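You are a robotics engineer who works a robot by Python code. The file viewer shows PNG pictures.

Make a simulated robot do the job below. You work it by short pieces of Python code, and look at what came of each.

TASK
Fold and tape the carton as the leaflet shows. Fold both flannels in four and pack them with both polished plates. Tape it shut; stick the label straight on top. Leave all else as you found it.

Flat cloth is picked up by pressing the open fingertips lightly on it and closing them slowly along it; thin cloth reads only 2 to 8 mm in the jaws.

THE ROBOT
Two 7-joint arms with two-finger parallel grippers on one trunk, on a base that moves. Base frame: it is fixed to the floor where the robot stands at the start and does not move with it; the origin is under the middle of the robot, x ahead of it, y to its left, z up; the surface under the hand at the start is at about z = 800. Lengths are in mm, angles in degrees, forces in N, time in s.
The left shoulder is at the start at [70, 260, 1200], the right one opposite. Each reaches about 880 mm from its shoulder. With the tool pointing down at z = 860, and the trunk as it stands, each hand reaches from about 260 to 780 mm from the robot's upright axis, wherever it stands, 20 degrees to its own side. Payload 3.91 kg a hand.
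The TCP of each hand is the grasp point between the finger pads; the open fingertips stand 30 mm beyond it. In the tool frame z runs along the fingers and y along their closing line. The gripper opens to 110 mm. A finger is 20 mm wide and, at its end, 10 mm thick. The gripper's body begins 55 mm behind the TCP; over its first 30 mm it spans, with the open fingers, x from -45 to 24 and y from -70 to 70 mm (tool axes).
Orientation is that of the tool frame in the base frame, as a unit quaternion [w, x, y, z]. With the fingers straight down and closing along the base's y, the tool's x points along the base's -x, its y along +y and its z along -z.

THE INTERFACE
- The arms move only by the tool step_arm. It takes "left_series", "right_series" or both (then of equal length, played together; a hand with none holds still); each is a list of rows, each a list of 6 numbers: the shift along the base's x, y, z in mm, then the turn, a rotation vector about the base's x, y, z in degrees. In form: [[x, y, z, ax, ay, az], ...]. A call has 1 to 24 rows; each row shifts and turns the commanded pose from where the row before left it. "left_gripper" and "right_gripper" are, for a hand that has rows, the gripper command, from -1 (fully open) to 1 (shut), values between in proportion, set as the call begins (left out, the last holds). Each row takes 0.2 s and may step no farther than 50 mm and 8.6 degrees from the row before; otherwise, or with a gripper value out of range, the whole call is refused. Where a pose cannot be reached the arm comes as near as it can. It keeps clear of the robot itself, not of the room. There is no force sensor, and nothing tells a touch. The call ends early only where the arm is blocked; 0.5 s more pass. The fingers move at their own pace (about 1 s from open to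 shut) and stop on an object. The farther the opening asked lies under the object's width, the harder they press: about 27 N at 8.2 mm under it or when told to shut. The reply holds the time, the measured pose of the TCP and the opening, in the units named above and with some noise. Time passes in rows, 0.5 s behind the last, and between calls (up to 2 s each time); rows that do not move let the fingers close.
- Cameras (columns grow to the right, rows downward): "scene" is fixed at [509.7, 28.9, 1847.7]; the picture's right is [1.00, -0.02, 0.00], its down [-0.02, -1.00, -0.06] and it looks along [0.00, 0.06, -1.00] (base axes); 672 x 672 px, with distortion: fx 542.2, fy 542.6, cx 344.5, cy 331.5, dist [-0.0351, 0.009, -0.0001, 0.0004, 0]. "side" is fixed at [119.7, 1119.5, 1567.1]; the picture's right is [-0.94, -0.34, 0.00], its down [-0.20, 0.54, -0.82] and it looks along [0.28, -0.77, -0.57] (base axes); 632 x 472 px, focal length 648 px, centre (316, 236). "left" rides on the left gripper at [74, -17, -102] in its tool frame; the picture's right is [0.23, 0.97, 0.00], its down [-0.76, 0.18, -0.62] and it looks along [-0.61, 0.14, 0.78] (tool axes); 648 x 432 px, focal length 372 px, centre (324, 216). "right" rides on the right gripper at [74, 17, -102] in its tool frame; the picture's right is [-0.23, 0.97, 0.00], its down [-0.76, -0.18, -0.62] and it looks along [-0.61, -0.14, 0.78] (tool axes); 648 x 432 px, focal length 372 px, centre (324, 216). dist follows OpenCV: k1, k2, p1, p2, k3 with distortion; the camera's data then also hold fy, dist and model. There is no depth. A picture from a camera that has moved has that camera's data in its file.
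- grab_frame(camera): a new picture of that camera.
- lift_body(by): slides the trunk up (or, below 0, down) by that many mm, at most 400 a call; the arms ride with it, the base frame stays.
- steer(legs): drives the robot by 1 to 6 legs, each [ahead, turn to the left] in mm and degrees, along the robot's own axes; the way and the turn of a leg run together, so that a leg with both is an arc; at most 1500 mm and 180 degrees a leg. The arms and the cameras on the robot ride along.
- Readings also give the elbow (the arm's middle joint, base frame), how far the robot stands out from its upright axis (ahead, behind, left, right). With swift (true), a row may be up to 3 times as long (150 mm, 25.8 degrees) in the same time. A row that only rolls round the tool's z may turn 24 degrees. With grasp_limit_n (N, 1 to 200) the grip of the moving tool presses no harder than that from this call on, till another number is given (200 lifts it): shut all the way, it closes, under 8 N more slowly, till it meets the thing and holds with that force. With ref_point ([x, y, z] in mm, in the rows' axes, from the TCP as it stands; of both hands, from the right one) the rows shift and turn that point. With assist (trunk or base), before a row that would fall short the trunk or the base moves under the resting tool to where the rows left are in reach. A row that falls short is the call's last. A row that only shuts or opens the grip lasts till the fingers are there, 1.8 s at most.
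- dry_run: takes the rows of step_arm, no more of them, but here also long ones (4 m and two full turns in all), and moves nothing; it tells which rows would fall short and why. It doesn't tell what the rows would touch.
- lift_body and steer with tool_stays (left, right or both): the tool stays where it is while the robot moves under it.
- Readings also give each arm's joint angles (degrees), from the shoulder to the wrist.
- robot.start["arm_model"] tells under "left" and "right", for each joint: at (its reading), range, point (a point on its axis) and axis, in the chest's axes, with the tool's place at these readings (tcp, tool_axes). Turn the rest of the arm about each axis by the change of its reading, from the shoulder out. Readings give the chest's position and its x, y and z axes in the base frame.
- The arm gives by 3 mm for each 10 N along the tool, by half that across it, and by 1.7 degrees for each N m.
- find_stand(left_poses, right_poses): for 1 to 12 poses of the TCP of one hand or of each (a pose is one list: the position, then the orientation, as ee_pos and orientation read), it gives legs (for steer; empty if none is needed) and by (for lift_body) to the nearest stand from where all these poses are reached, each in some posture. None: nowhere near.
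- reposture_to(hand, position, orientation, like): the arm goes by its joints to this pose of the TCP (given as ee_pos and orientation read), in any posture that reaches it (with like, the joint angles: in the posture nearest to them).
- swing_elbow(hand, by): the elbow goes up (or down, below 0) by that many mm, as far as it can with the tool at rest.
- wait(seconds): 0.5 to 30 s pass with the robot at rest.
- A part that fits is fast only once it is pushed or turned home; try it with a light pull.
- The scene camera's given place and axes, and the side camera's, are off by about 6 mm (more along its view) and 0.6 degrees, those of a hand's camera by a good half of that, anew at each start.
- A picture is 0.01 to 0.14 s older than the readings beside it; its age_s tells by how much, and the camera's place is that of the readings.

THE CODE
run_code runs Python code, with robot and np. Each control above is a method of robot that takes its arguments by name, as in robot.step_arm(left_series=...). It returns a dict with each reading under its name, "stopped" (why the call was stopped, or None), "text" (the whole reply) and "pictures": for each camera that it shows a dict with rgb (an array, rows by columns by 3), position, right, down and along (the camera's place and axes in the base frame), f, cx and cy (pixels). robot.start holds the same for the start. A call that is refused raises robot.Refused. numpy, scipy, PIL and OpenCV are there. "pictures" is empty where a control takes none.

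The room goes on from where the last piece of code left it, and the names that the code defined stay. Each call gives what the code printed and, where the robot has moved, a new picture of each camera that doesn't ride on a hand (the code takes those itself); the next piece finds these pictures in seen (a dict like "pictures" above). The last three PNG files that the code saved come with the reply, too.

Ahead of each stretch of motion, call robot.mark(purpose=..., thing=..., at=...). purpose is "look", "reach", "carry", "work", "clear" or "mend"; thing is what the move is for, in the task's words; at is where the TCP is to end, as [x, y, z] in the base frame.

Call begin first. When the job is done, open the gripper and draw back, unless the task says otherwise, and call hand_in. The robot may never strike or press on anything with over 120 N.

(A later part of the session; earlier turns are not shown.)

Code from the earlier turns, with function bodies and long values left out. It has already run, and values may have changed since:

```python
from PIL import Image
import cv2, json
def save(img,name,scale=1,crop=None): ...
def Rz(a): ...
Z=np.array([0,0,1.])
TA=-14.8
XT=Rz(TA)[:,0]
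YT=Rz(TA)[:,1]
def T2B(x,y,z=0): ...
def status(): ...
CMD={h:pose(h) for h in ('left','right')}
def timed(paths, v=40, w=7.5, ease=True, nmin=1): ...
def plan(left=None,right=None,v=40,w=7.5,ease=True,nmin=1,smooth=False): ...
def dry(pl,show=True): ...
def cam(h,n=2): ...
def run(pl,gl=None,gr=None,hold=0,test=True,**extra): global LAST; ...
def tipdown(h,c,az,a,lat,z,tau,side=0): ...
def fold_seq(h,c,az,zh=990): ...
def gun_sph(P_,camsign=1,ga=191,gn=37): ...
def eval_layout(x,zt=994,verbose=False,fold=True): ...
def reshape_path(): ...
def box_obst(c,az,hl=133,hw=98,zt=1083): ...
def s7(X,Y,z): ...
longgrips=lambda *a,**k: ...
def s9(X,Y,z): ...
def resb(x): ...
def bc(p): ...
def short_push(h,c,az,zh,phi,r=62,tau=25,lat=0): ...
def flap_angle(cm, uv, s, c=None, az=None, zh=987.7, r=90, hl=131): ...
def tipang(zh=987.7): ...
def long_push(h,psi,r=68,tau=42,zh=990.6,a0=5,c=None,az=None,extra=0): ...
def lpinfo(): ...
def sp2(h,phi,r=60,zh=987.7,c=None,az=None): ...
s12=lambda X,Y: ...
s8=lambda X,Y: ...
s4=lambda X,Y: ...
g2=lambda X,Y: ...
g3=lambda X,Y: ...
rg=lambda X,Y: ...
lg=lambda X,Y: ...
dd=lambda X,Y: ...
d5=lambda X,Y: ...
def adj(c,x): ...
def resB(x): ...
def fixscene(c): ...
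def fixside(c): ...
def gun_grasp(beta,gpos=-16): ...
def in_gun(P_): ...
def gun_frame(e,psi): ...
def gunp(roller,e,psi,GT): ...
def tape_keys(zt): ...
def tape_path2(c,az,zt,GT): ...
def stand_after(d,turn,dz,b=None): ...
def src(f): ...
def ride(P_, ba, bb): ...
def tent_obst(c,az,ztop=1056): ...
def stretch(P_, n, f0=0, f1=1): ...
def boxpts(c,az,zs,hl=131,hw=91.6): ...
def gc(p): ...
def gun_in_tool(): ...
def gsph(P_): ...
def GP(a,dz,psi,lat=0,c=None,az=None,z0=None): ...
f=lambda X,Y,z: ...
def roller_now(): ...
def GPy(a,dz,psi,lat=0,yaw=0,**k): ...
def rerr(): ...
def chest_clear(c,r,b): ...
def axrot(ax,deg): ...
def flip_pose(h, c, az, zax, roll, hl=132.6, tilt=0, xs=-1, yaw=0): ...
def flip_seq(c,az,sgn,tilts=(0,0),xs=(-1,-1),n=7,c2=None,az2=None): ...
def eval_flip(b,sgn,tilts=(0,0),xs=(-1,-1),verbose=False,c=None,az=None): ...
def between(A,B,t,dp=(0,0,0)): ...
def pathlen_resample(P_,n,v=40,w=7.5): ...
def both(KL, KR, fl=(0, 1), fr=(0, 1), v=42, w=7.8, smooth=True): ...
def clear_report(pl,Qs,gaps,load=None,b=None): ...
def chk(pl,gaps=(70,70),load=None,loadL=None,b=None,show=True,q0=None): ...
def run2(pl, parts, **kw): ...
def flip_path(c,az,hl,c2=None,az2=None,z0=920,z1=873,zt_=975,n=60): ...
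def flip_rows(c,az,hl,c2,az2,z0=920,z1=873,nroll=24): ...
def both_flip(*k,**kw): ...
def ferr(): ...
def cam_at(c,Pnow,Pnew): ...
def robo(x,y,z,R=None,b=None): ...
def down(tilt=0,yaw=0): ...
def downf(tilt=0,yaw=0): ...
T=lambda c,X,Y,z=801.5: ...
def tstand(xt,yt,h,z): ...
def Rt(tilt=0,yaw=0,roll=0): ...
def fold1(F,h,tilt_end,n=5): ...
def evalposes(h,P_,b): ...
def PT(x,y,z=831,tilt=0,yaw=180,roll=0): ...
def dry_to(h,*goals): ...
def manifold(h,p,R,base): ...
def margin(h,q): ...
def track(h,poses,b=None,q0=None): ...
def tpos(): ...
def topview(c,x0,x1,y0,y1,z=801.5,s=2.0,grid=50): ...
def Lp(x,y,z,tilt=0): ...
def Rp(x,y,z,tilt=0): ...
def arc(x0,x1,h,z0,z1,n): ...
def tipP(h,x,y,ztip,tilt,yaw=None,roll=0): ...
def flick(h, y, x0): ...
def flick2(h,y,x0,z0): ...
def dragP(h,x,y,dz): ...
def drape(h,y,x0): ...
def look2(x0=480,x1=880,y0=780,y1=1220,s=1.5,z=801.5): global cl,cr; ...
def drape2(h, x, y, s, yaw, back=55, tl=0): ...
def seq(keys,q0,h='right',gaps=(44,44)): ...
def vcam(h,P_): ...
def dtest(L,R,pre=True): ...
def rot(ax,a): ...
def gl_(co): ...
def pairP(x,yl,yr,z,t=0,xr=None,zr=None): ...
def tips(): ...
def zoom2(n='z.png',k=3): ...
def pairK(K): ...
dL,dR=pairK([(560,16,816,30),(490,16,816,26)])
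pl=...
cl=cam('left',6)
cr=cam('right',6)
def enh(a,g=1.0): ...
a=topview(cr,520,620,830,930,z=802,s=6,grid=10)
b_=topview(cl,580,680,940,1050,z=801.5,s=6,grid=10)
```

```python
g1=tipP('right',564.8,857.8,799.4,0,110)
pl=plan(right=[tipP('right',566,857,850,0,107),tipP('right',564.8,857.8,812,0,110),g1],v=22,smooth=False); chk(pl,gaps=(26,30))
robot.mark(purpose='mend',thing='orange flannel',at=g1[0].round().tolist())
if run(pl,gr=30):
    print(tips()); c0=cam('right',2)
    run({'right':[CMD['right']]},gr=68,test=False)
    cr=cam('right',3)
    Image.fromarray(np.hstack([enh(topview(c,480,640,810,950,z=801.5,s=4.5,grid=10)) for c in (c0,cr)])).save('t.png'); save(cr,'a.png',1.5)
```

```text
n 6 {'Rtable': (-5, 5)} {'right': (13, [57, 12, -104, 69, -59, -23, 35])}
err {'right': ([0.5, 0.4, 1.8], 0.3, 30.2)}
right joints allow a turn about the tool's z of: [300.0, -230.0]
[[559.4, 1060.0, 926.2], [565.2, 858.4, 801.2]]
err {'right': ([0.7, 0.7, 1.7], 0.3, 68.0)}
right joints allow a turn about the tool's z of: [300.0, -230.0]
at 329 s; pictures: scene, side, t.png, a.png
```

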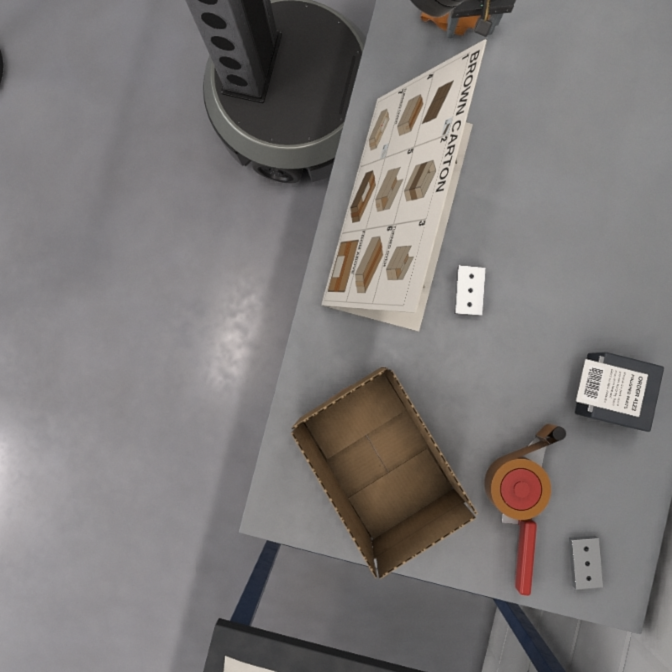

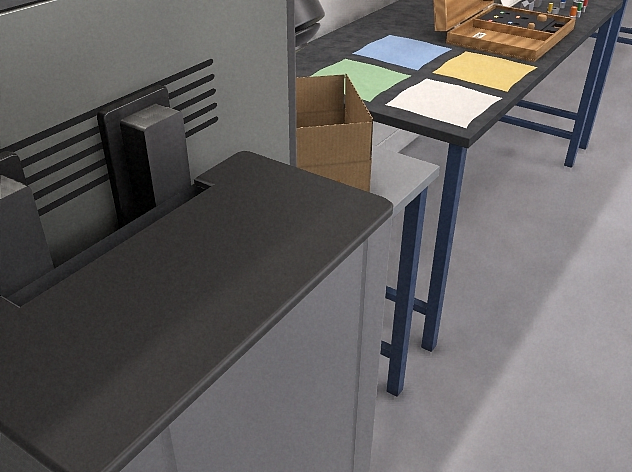

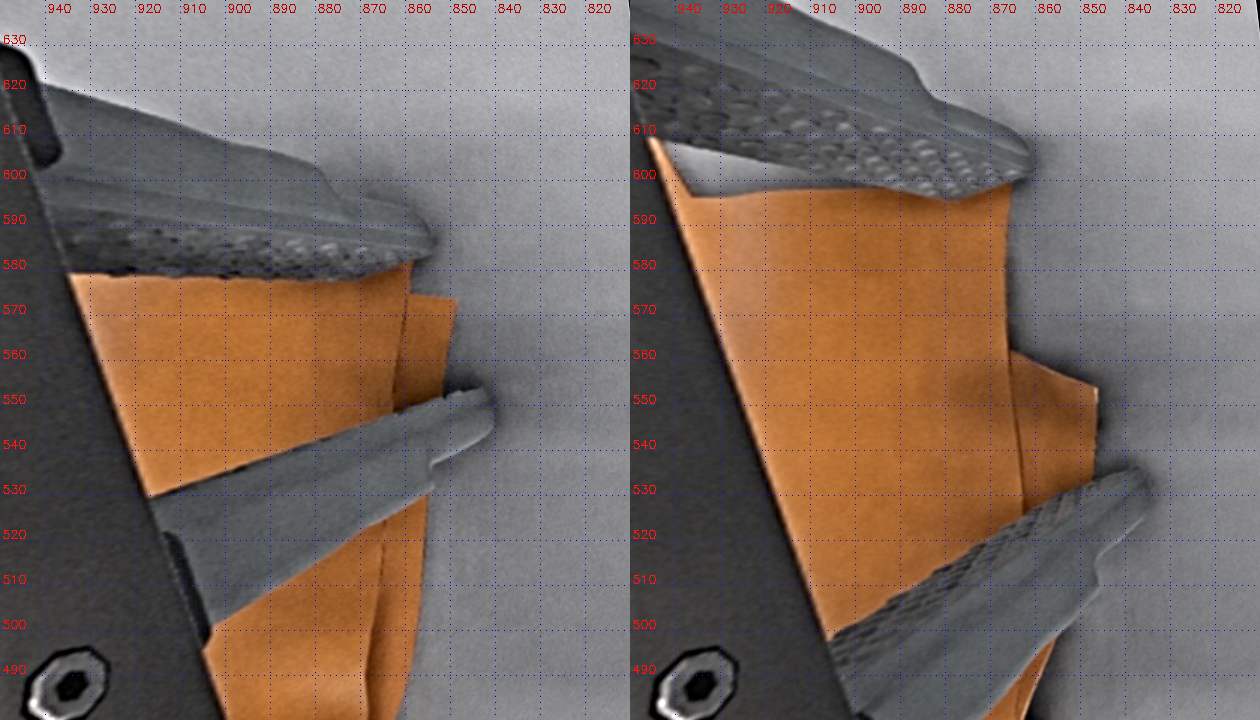

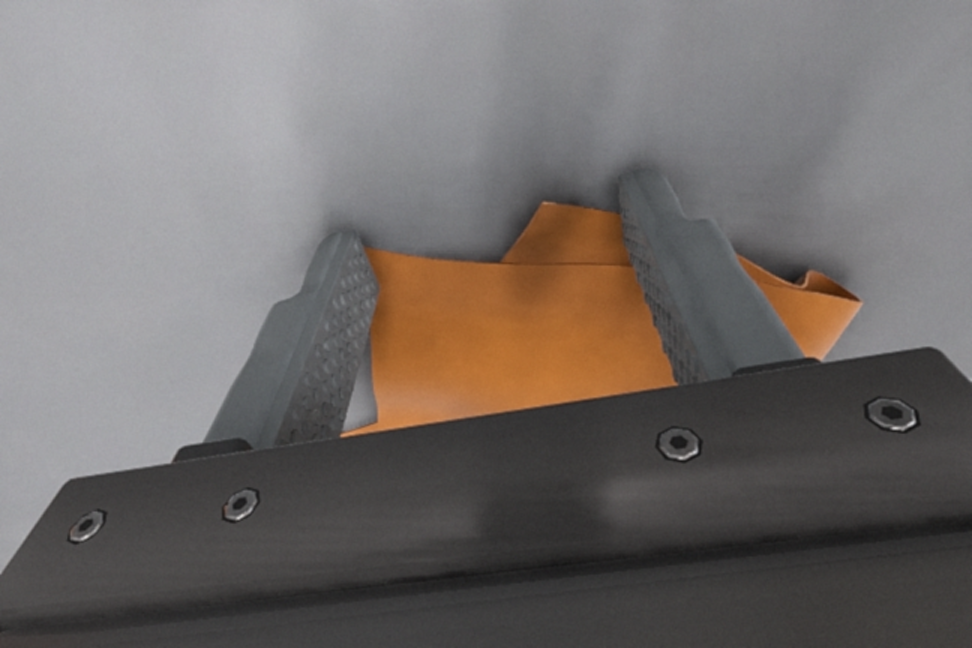

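```python
g1=tipP('right',583,875,799.5,-1.5,90)
K=[tipP('right',565,858,810,0,110),tipP('right',573,865,818,0,101),tipP('right',583,875,814,-1.5,90)]
pl=plan(right=K,v=9,w=5,smooth=True)
robot.mark(purpose='reach',thing='orange flannel',at=g1[0].round().tolist())
run2(pl,[(2,None,None),(None,None,27)])
cr=cam('right',3); a=enh(topview(cr,500,650,810,950,z=801.5,s=4.5,grid=10)); Image.fromarray(a).save('t.png'); save(cr,'a.png',1.5); print(tips())
```

```text
err {'right': ([0.5, 0.3, 0.4], 0.2, 68.0)}
right joints allow a turn about the tool's z of: [300.0, -230.0]
err {'right': ([0.6, 0.9, 0.4], 0.3, 27.0)}
right joints allow a turn about the tool's z of: [260.0, -250.0]
[[559.9, 1060.2, 925.9], [583.2, 875.9, 814.4]]
at 331 s; pictures: scene, side, t.png, a.png
```

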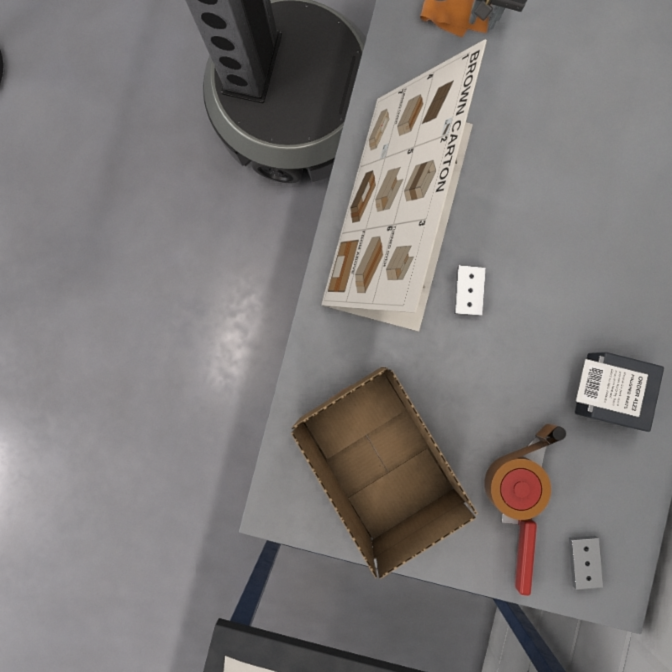

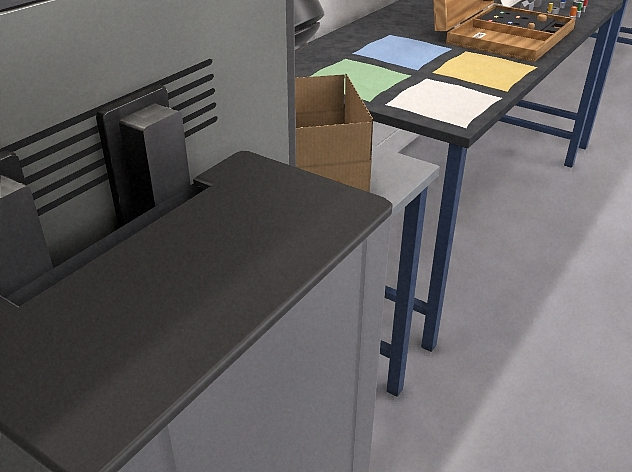

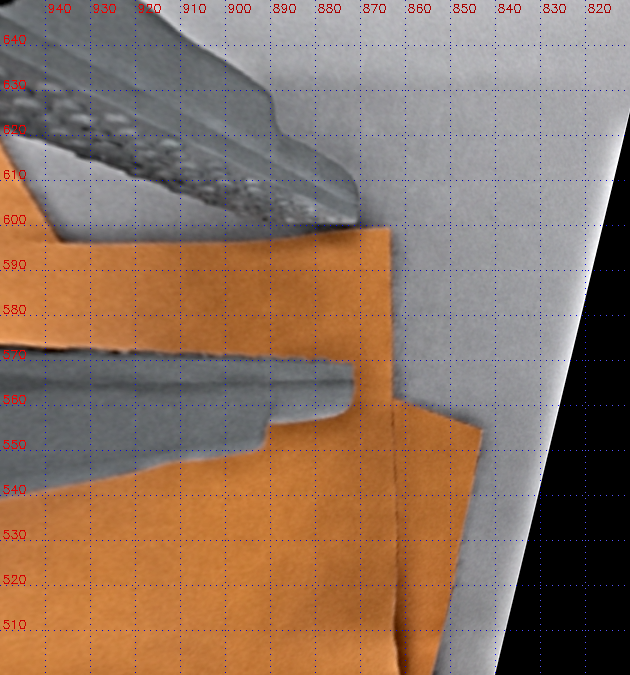

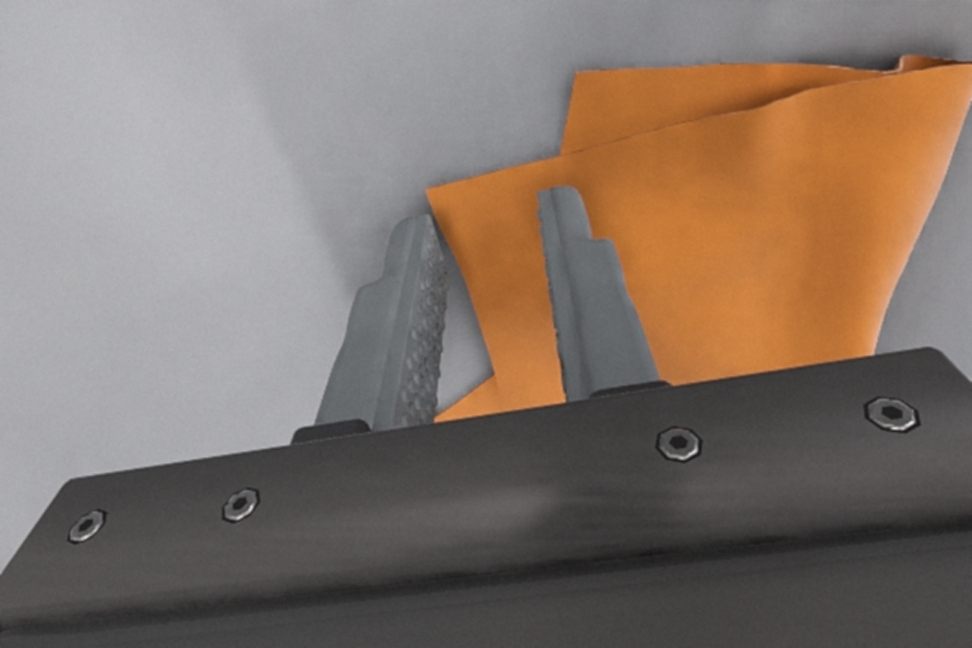

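```python
g1=tipP('right',580.3,873,799.5,-1.5,90)
run(plan(right=g1,v=6)); print(tips())
run({'right':[CMD['right']]},gr=0,test=False,grasp_limit_n=7)
cr=cam('right',3); save(cr,'a.png',3,(180,20,480,260)); cl=cam('left',3)
Image.fromarray(enh(topview(cl,560,700,930,1070,z=801.5,s=5,grid=10))).save('t.png')
```

```text
err {'right': ([1.0, 0.8, 1.9], 0.3, 27.0)}
right joints allow a turn about the tool's z of: [260.0, -250.0]
[[559.8, 1059.9, 926.0], [580.9, 874.0, 801.4]]
err {'right': ([0.1, 0.8, 1.9], 0.3, 0.0)}
right joints allow a turn about the tool's z of: [260.0, -250.0]
at 334 s; pictures: scene, side, a.png, t.png
```

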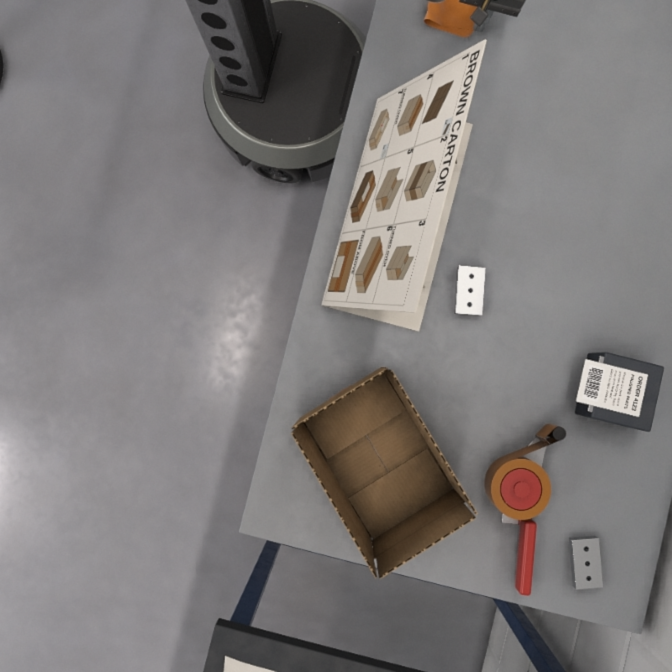

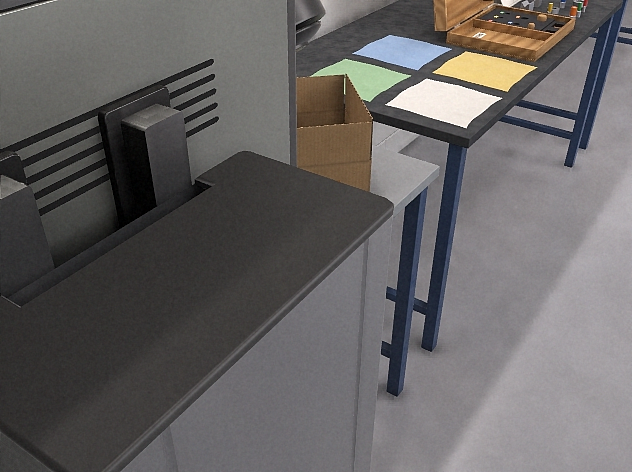

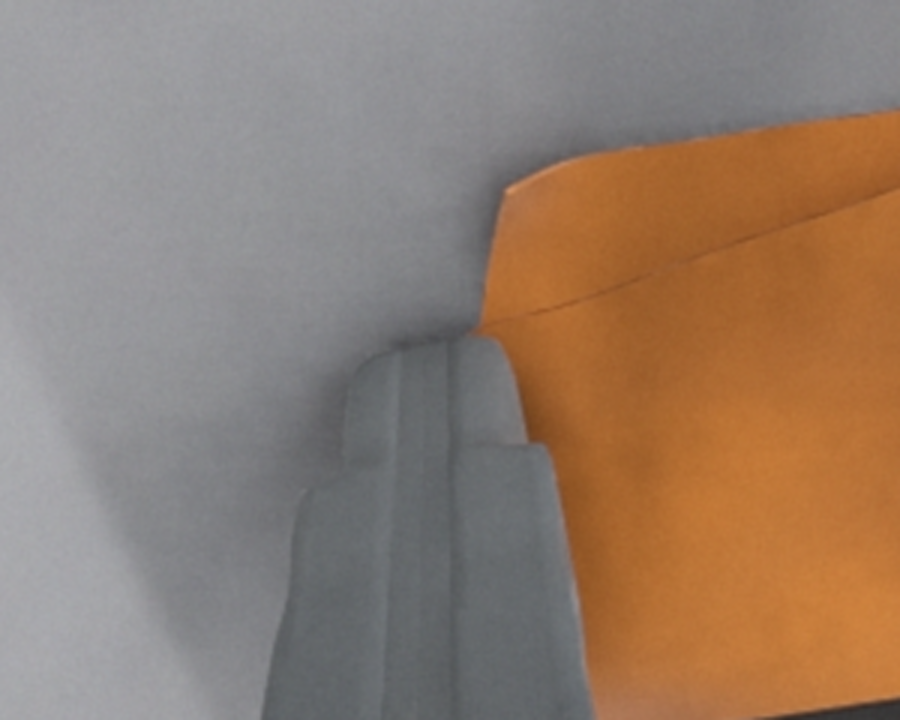

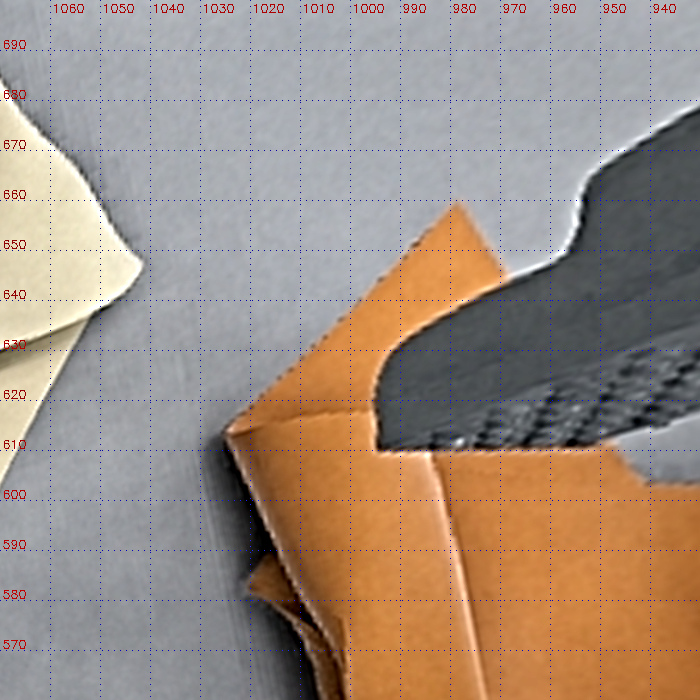

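```python
robot.mark(purpose='mend',thing='orange flannel',at=tipP('right',580,873,822,0,90)[0].round().tolist())
run(plan(right=tipP('right',580.3,873,822,0,90),v=9))
cr=cam('right',3); save(cr,'a.png',3,(180,0,520,260)); cl=cam('left',3)
Image.fromarray(enh(topview(cr,500,650,810,950,z=801.5,s=4.5,grid=10))).save('t.png')
```

```text
err {'right': ([0.8, 0.4, 0.9], 0.4, 0.0)}
right joints allow a turn about the tool's z of: [270.0, -250.0]
at 335 s; pictures: scene, side, a.png, t.png
```

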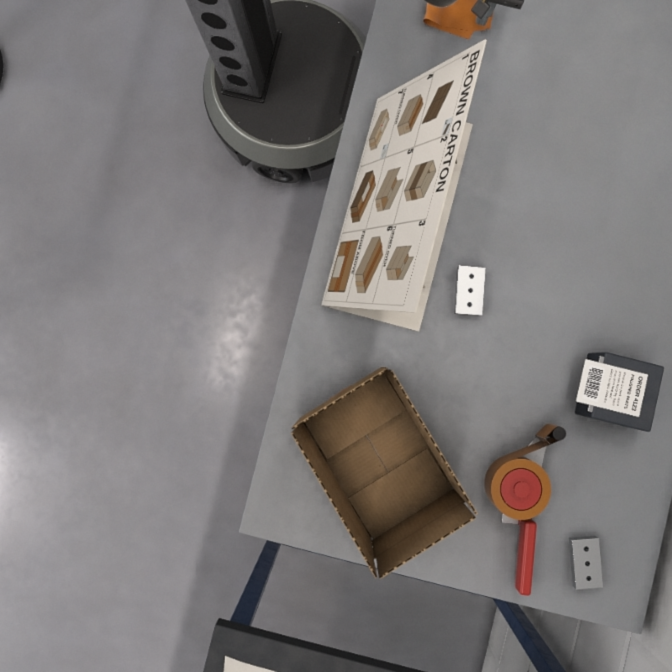

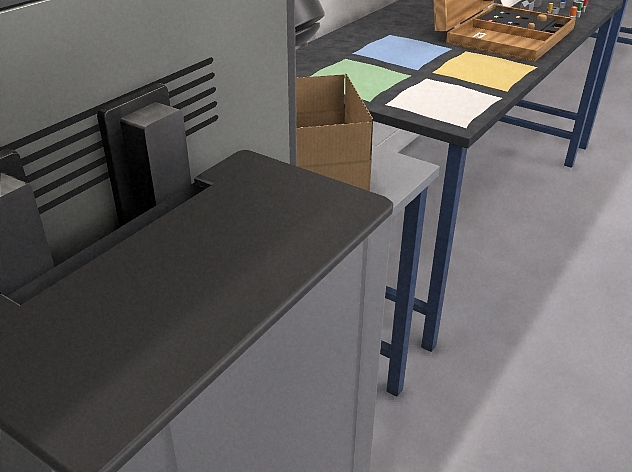

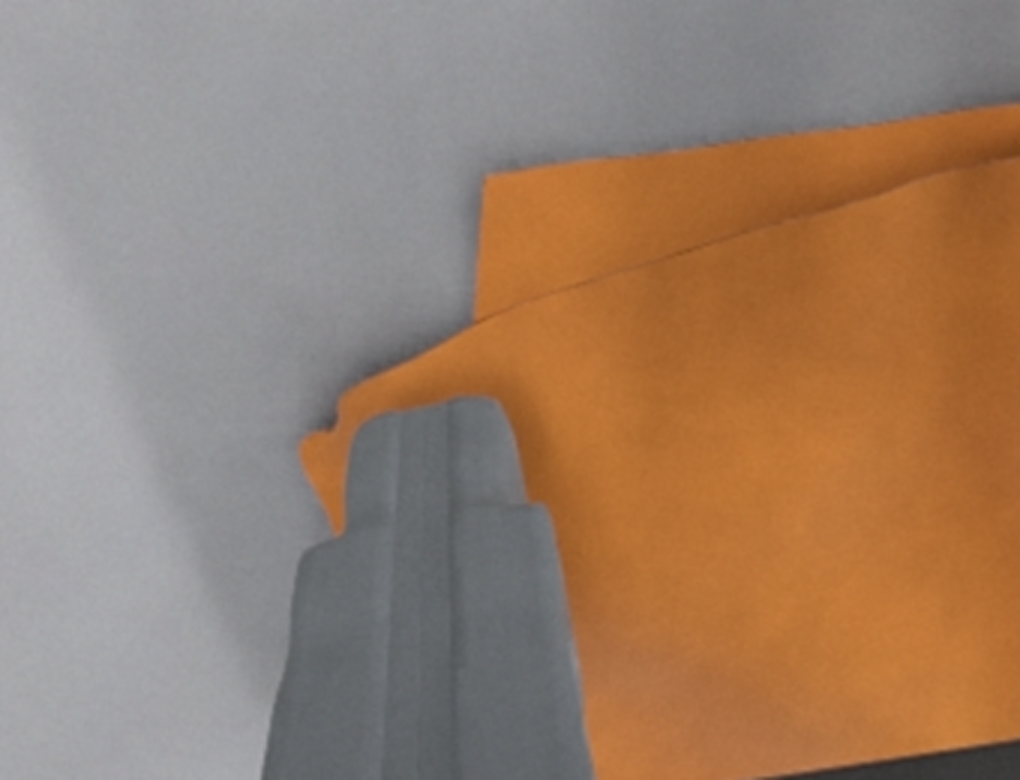

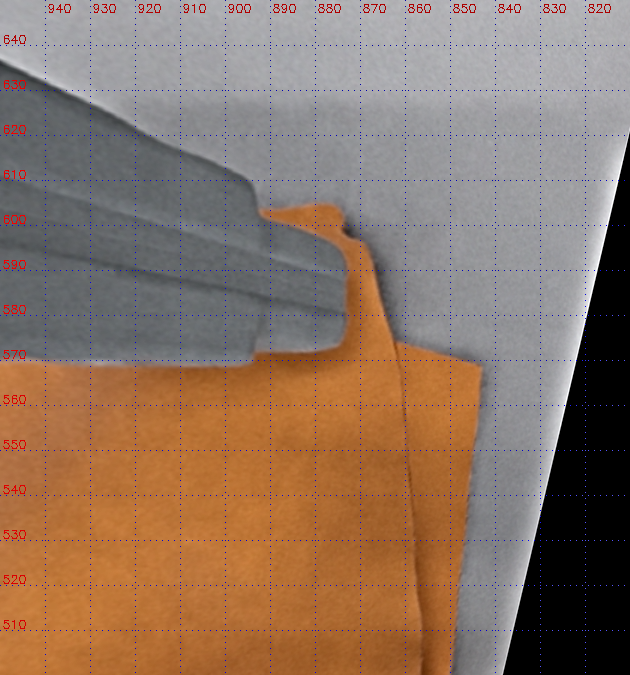

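```python
g1=tipP('right',570,859.5,799.4,0,117)
pl=plan(right=[tipP('right',574,864,818,0,108),tipP('right',570,859.5,810,0,117),g1],v=8,w=5,smooth=True); chk(pl,gaps=(26,44))
robot.mark(purpose='mend',thing='orange flannel',at=g1[0].round().tolist())
if run(pl,gr=44,grasp_limit_n=200):
    print(tips()); c0=cam('right',2)
    run({'right':[CMD['right']]},gr=96,test=False)
    cr=cam('right',3)
    Image.fromarray(np.hstack([enh(topview(c,490,660,800,940,z=801.5,s=4.5,grid=10)) for c in (c0,cr)])).save('t.png'); save(cr,'a.png',1.5)
```

```text
n 8 {'Rtable': (-5, 7)} {'right': (20, [58, 11, -105, 68, -58, -21, 28])}
err {'right': ([0.9, 1.0, 2.2], 0.2, 44.1)}
right joints allow a turn about the tool's z of: [300.0, -220.0]
[[559.8, 1059.7, 926.0], [570.5, 860.8, 801.6]]
err {'right': ([0.8, 0.6, 1.8], 0.3, 96.3)}
right joints allow a turn about the tool's z of: [300.0, -220.0]
at 342 s; pictures: scene, side, t.png, a.png
```

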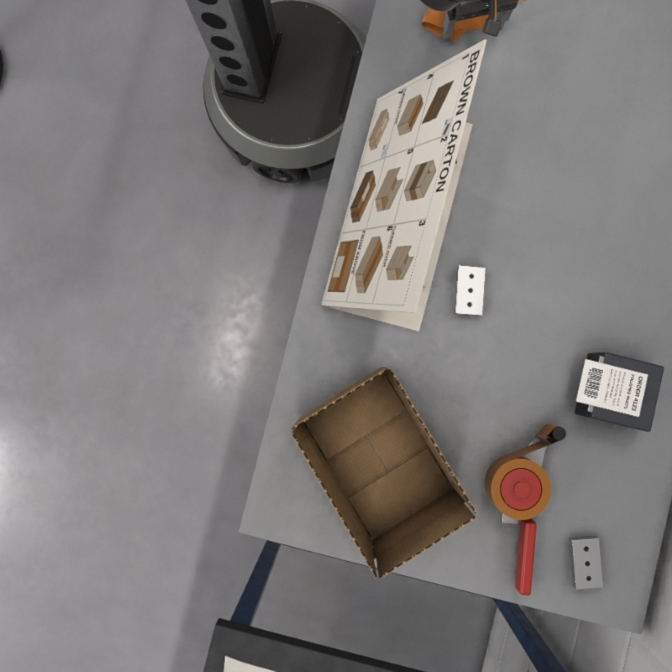

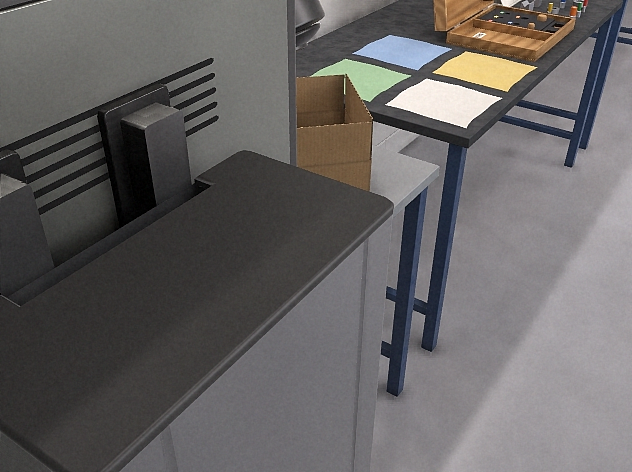

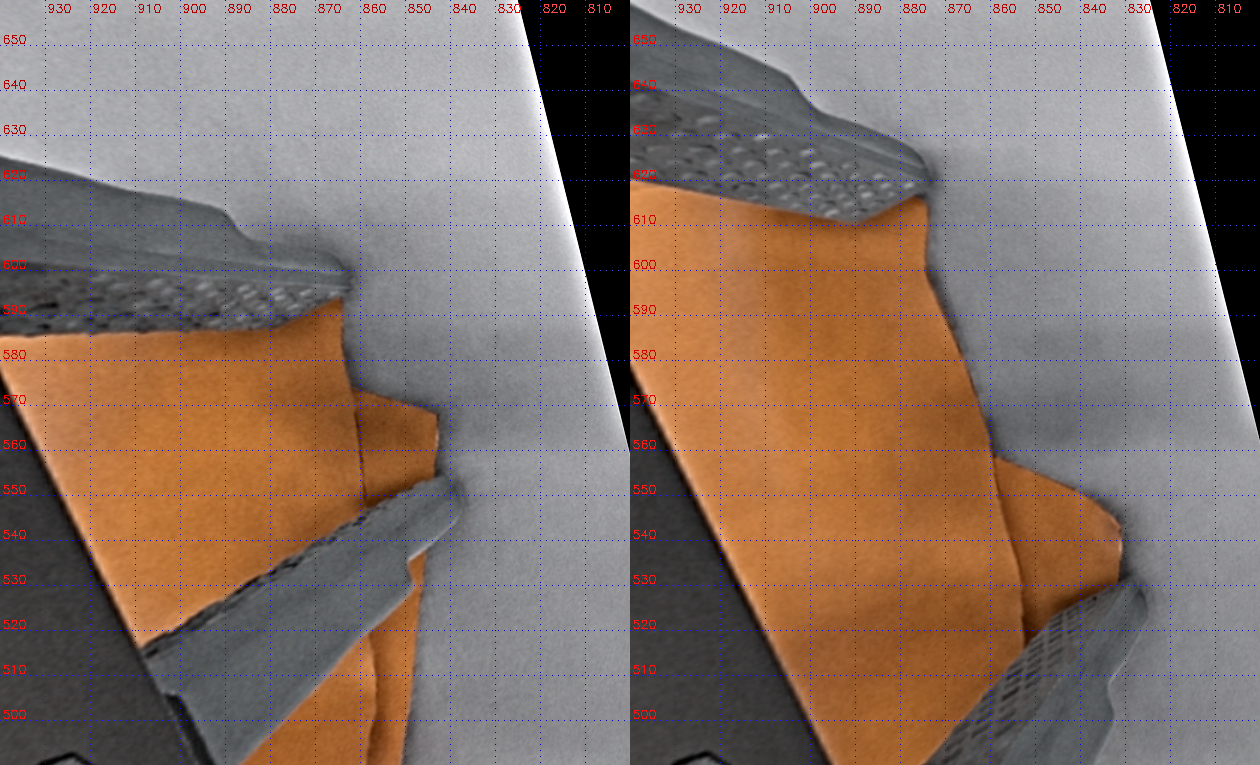

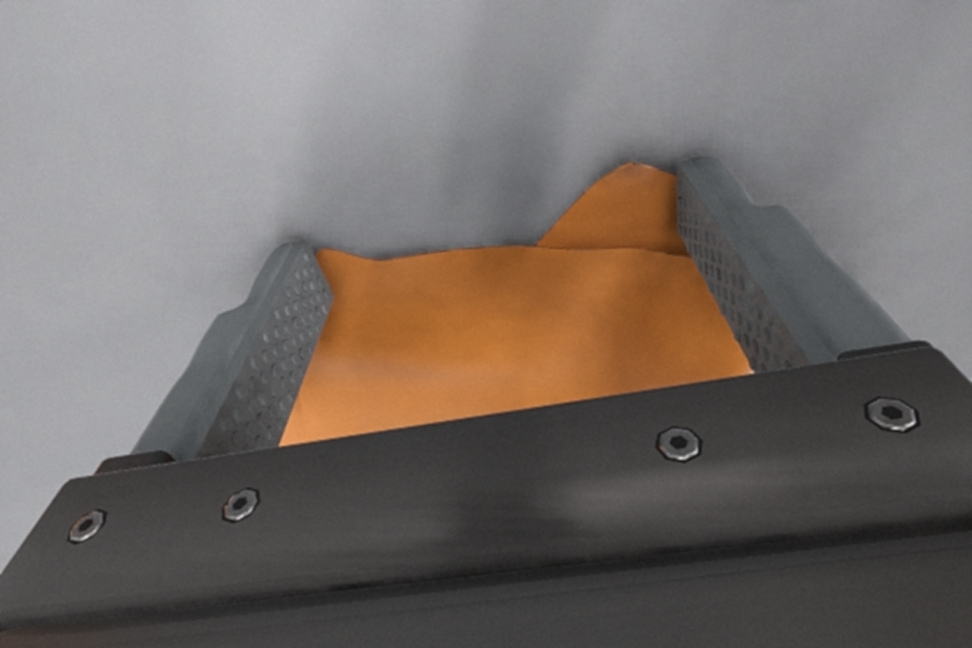

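```python
K=[tipP('right',570,860,811,0,117),tipP('right',583,872,821,0,104),tipP('right',597,884,818,0,90)]
pl=plan(right=K,v=11,w=6,smooth=True)
robot.mark(purpose='reach',thing='orange flannel',at=tipP('right',598,886,800,0,90)[0].round().tolist())
run2(pl,[(2,None,None),(None,None,44)])
cr=cam('right',3); a=enh(topview(cr,520,670,820,960,z=801.5,s=4.5,grid=10)); Image.fromarray(a).save('t.png'); save(cr,'a.png',1.5); print(tips())
```

```text
err {'right': ([0.6, 0.9, 0.6], 0.4, 96.3)}
right joints allow a turn about the tool's z of: [300.0, -230.0]
err {'right': ([0.7, 0.3, 0.2], 0.4, 44.1)}
right joints allow a turn about the tool's z of: [260.0, -250.0]
[[560.1, 1059.8, 925.8], [597.4, 884.6, 818.2]]
at 345 s; pictures: scene, side, t.png, a.png
```

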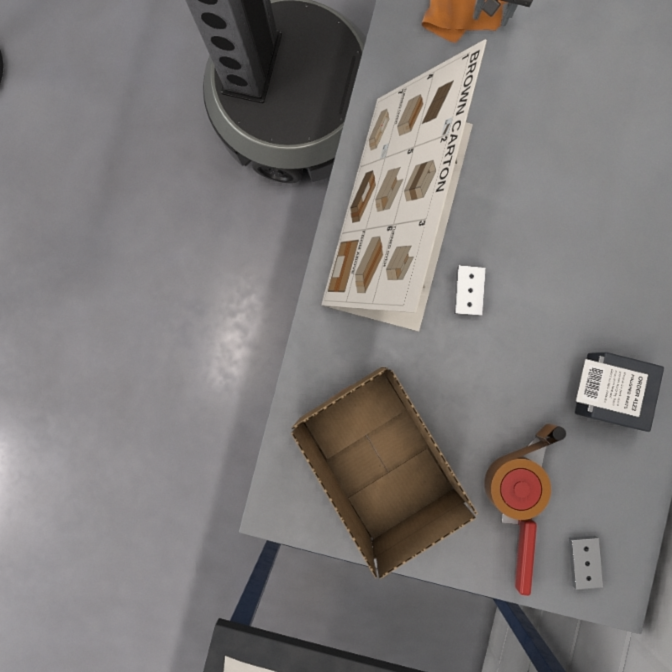

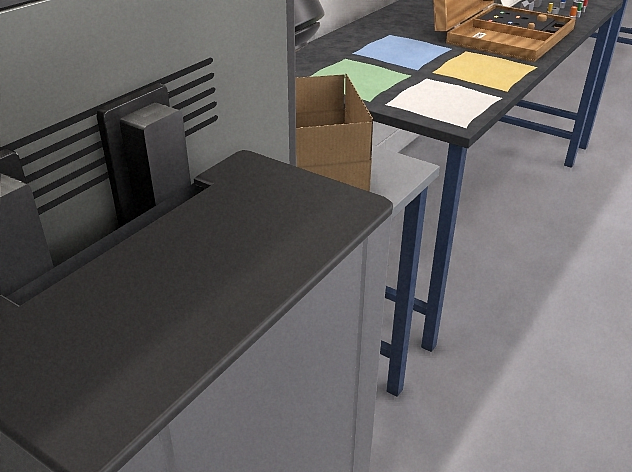

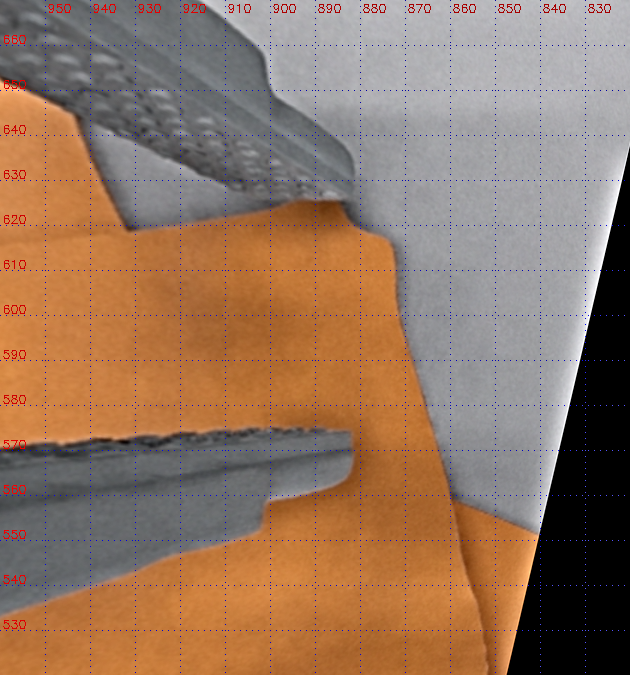

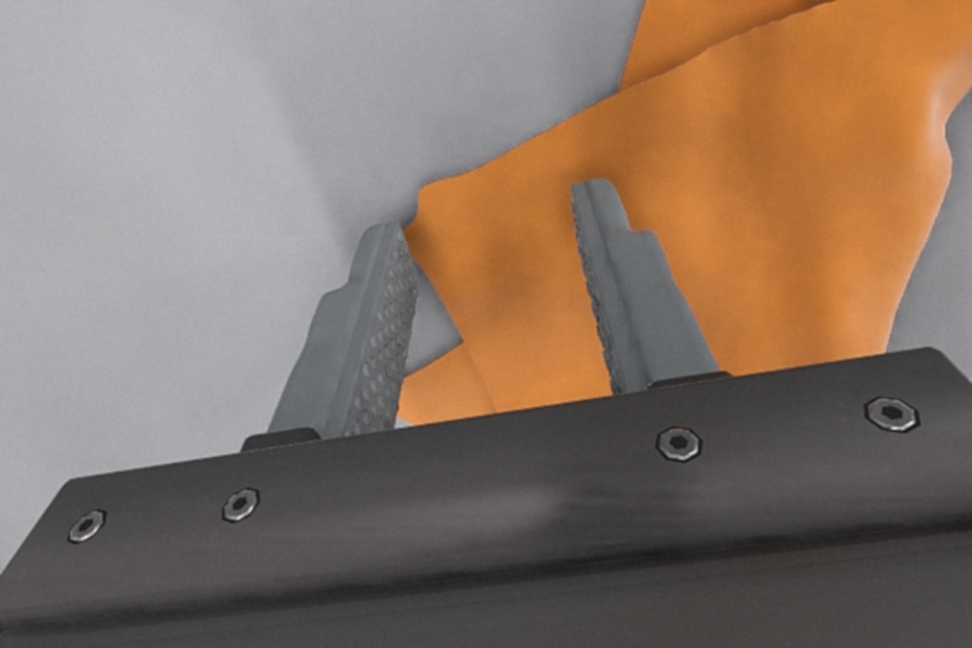

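```python
g1=tipP('right',595,885,799.7,0,90)
run(plan(right=g1,v=7)); print(tips())
run({'right':[CMD['right']]},gr=0,test=False,grasp_limit_n=7)
cr=cam('right',3); save(cr,'a.png',3,(180,20,480,260)); cl=cam('left',3)
Image.fromarray(enh(topview(cl,560,720,920,1070,z=801.5,s=5,grid=10))).save('t.png')
```

```text
err {'right': ([0.9, 0.8, 2.0], 0.4, 44.1)}
right joints allow a turn about the tool's z of: [250.0, -250.0]
[[559.9, 1059.7, 926.0], [595.5, 886.0, 801.7]]
err {'right': ([-0.0, 1.3, 2.1], 0.4, 10.6)}
right joints allow a turn about the tool's z of: [250.0, -250.0]
at 348 s; pictures: scene, side, a.png, t.png
```

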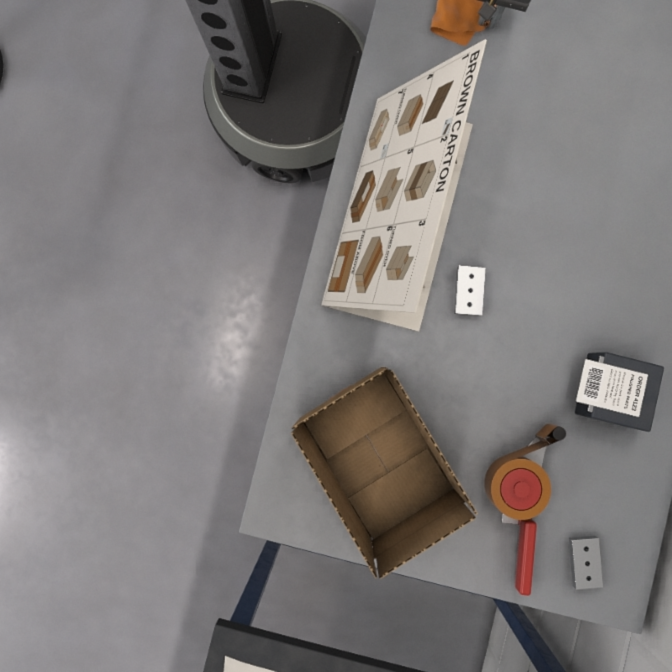

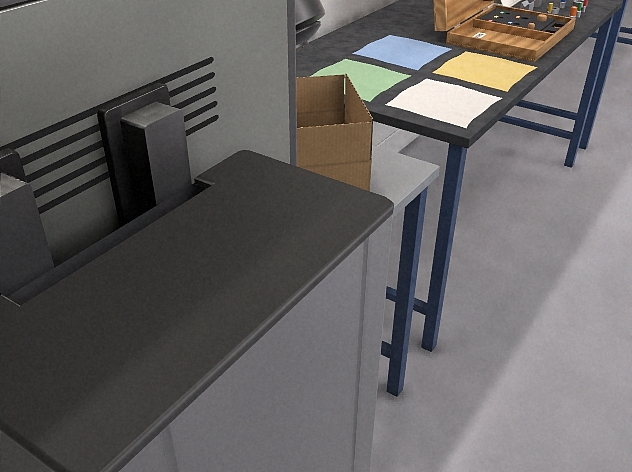

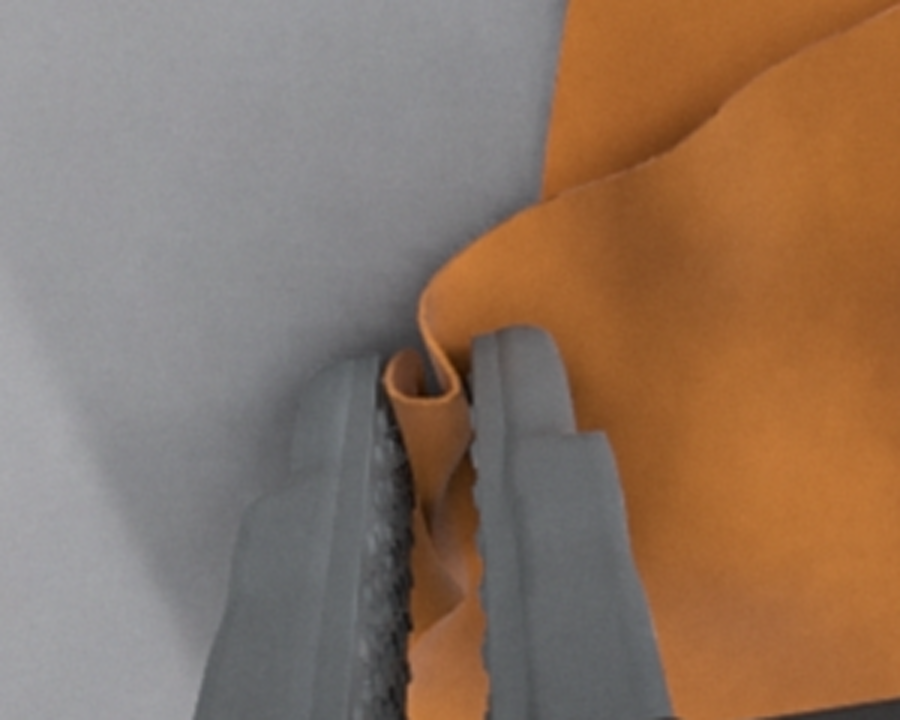

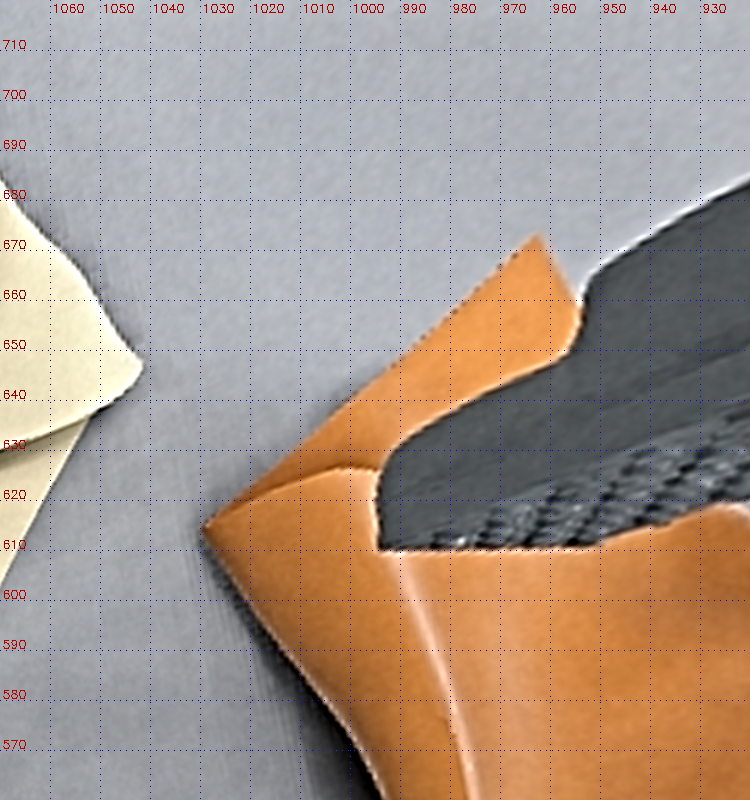

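```python
def tipA(x,y,z,yaw,lean=0,az=0):
    # fingertips at (x,y,z); fingers lean by `lean` toward table azimuth az
    R=Rz(TA)@rot([np.sin(np.radians(az)),-np.cos(np.radians(az)),0],np.radians(lean))@down(0,yaw); return (T2B(x,y,z)-30*R[:,2],R)
print(np.round(tipA(0,0,0,131,20,311)[1].T@np.array([XT,YT,Z]).T,2))
KR=[tipP('right',593,884,825,0,90),tipP('right',560,872,865,6,90,4),tipP('right',500,862,885,12,90,8)]
KL=[tipA(575,1075,915,235,6,311),tipA(605,1040,890,175,14,311),tipA(630,975,865,131,20,311)]
pl=both(KL,KR,fl=(0,1),fr=(0,0.55),v=26); Q=chk(pl,gaps=(44,10)); dry(pl)
g=tipA(637,957,803,131,20,311); p2={'left':timed({'left':[KL[-1],g]},20)['left']}; chk(p2,gaps=(44,10),q0={h:Q[h][-1] for h in Q})
```

```text
[[ 0.6 -0.7  0.3]
 [-0.8 -0.7  0. ]
 [ 0.2 -0.3 -0.9]]
n 20 {'Rtable': (2, 0)} {'left': (14, [73, 2, -127, 76, -31, -16, -67]), 'right': (19, [55, 26, -97, 108, -63, -47, 70])}
every row is in reach
n 5 {'Ltable': (-1, 4)} {'left': (19, [64, -3, -128, 58, -28, -11, -74])}
at 348 s; pictures: scene, side
```

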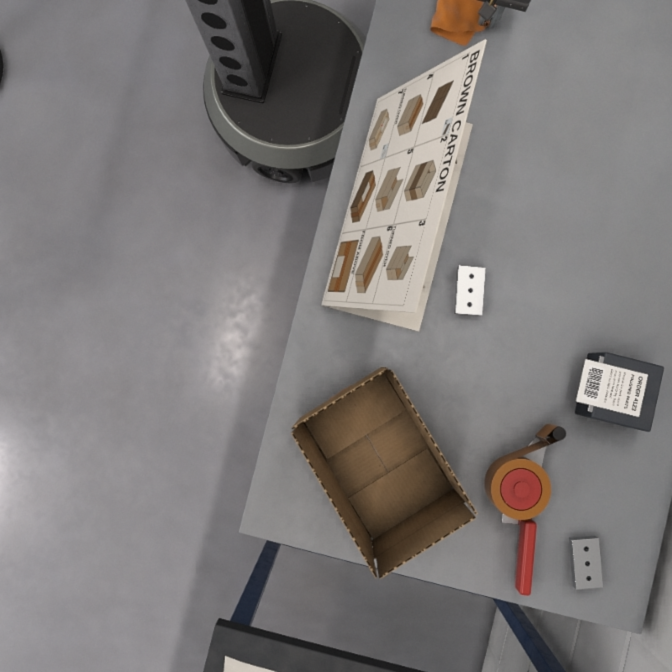

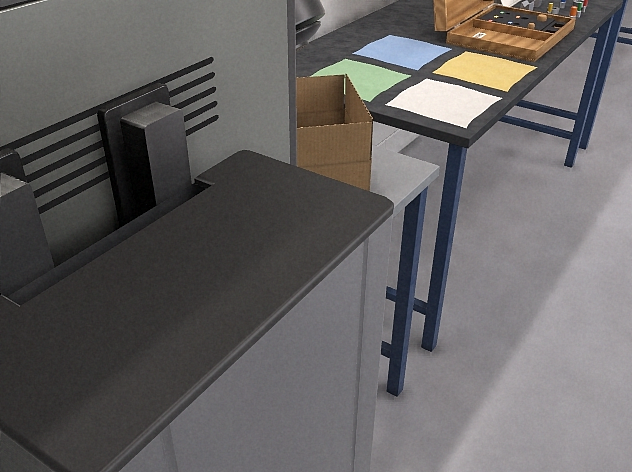

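```python
KR=[tipP('right',593,884,822,0,90),tipP('right',568,878,855,5,90,4),tipP('right',522,872,868,10,90,8)]
KL=[tipA(580,1060,910,235,6,311),tipA(605,1025,885,175,14,311),tipA(625,965,858,131,20,311)]
pl=both(KL,KR,fl=(0,1),fr=(0,0.55),v=26); Q=chk(pl,gaps=(44,10))
robot.mark(purpose='mend',thing='orange flannel',at=KL[-1][0].round().tolist())
run(pl,gl=44,gr=0,grasp_limit_n=14); look2(440,720,820,1100,s=2.3)
```

```text
n 20 {'pair': (39, 19), 'Ltable': (54, 19), 'Rtable': (1, 0)} {'left': (14, [73, 0, -129, 74, -30, -16, -65]), 'right': (20, [55, 24, -96, 100, -60, -42, 64])}
err {'left': ([0.1, -0.1, 0.8], 0.2, 44.3), 'right': ([0.5, 0.5, 0.9], 0.4, 9.9)}
left joints allow a turn about the tool's z of: [120.0, -320.0]
right joints allow a turn about the tool's z of: [120.0, -260.0]
at 353 s; pictures: scene, side, t.png, h.png
```

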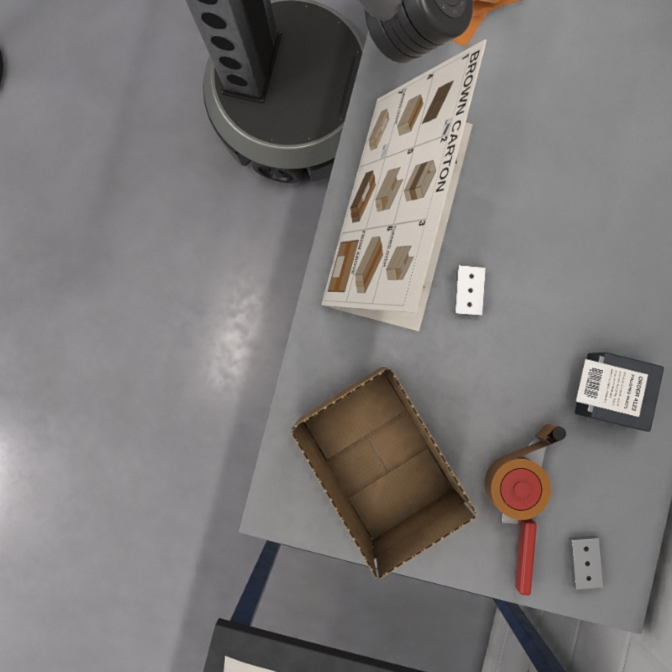

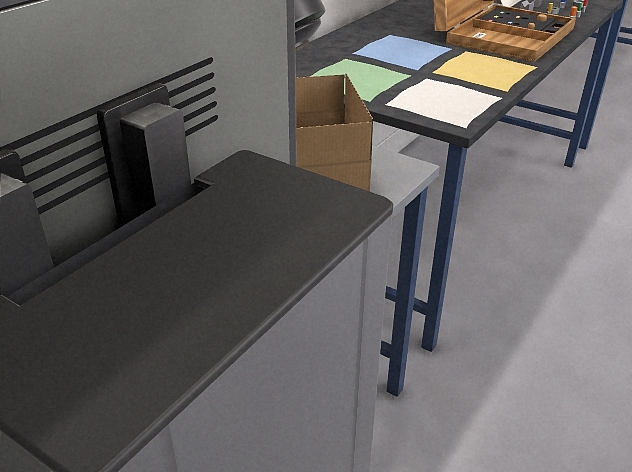

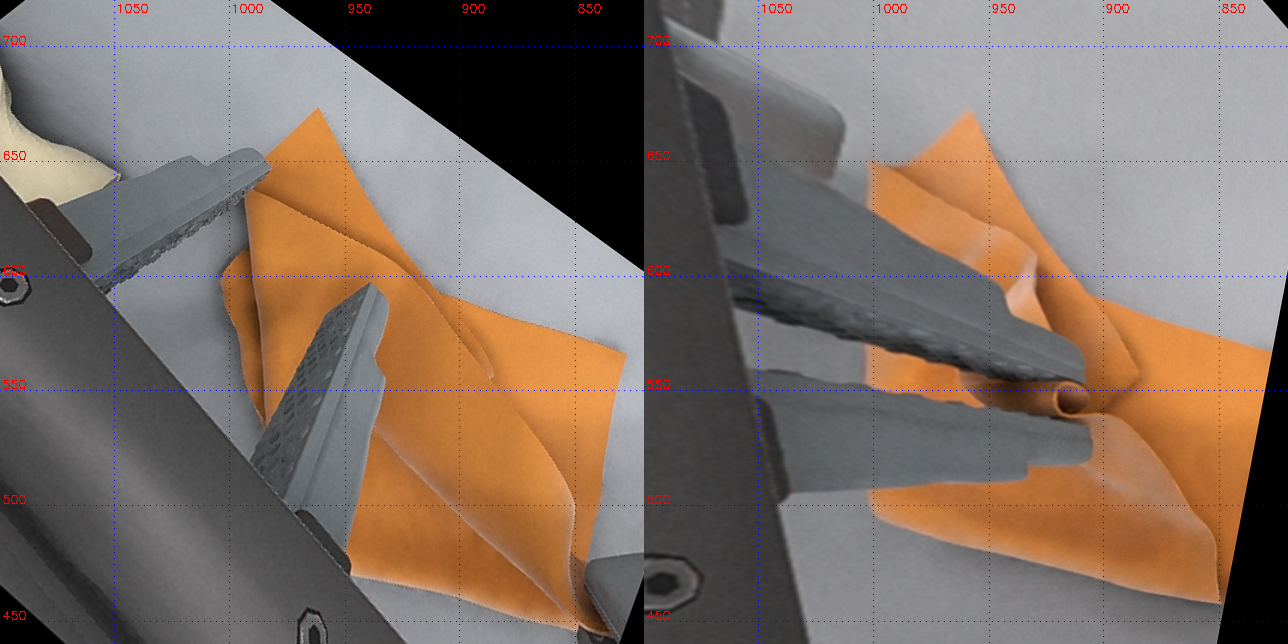

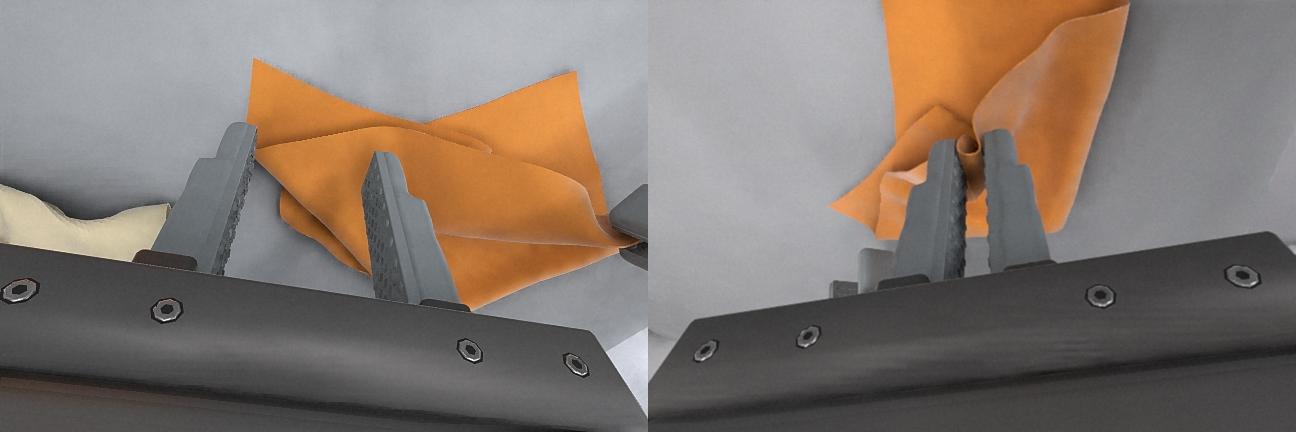

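```python
cl=cam('left',5)
Image.fromarray(enh(topview(cl,570,690,890,1020,z=801.5,s=7,grid=10))).save('t.png')
```

```text
at 353 s; pictures: t.png
```

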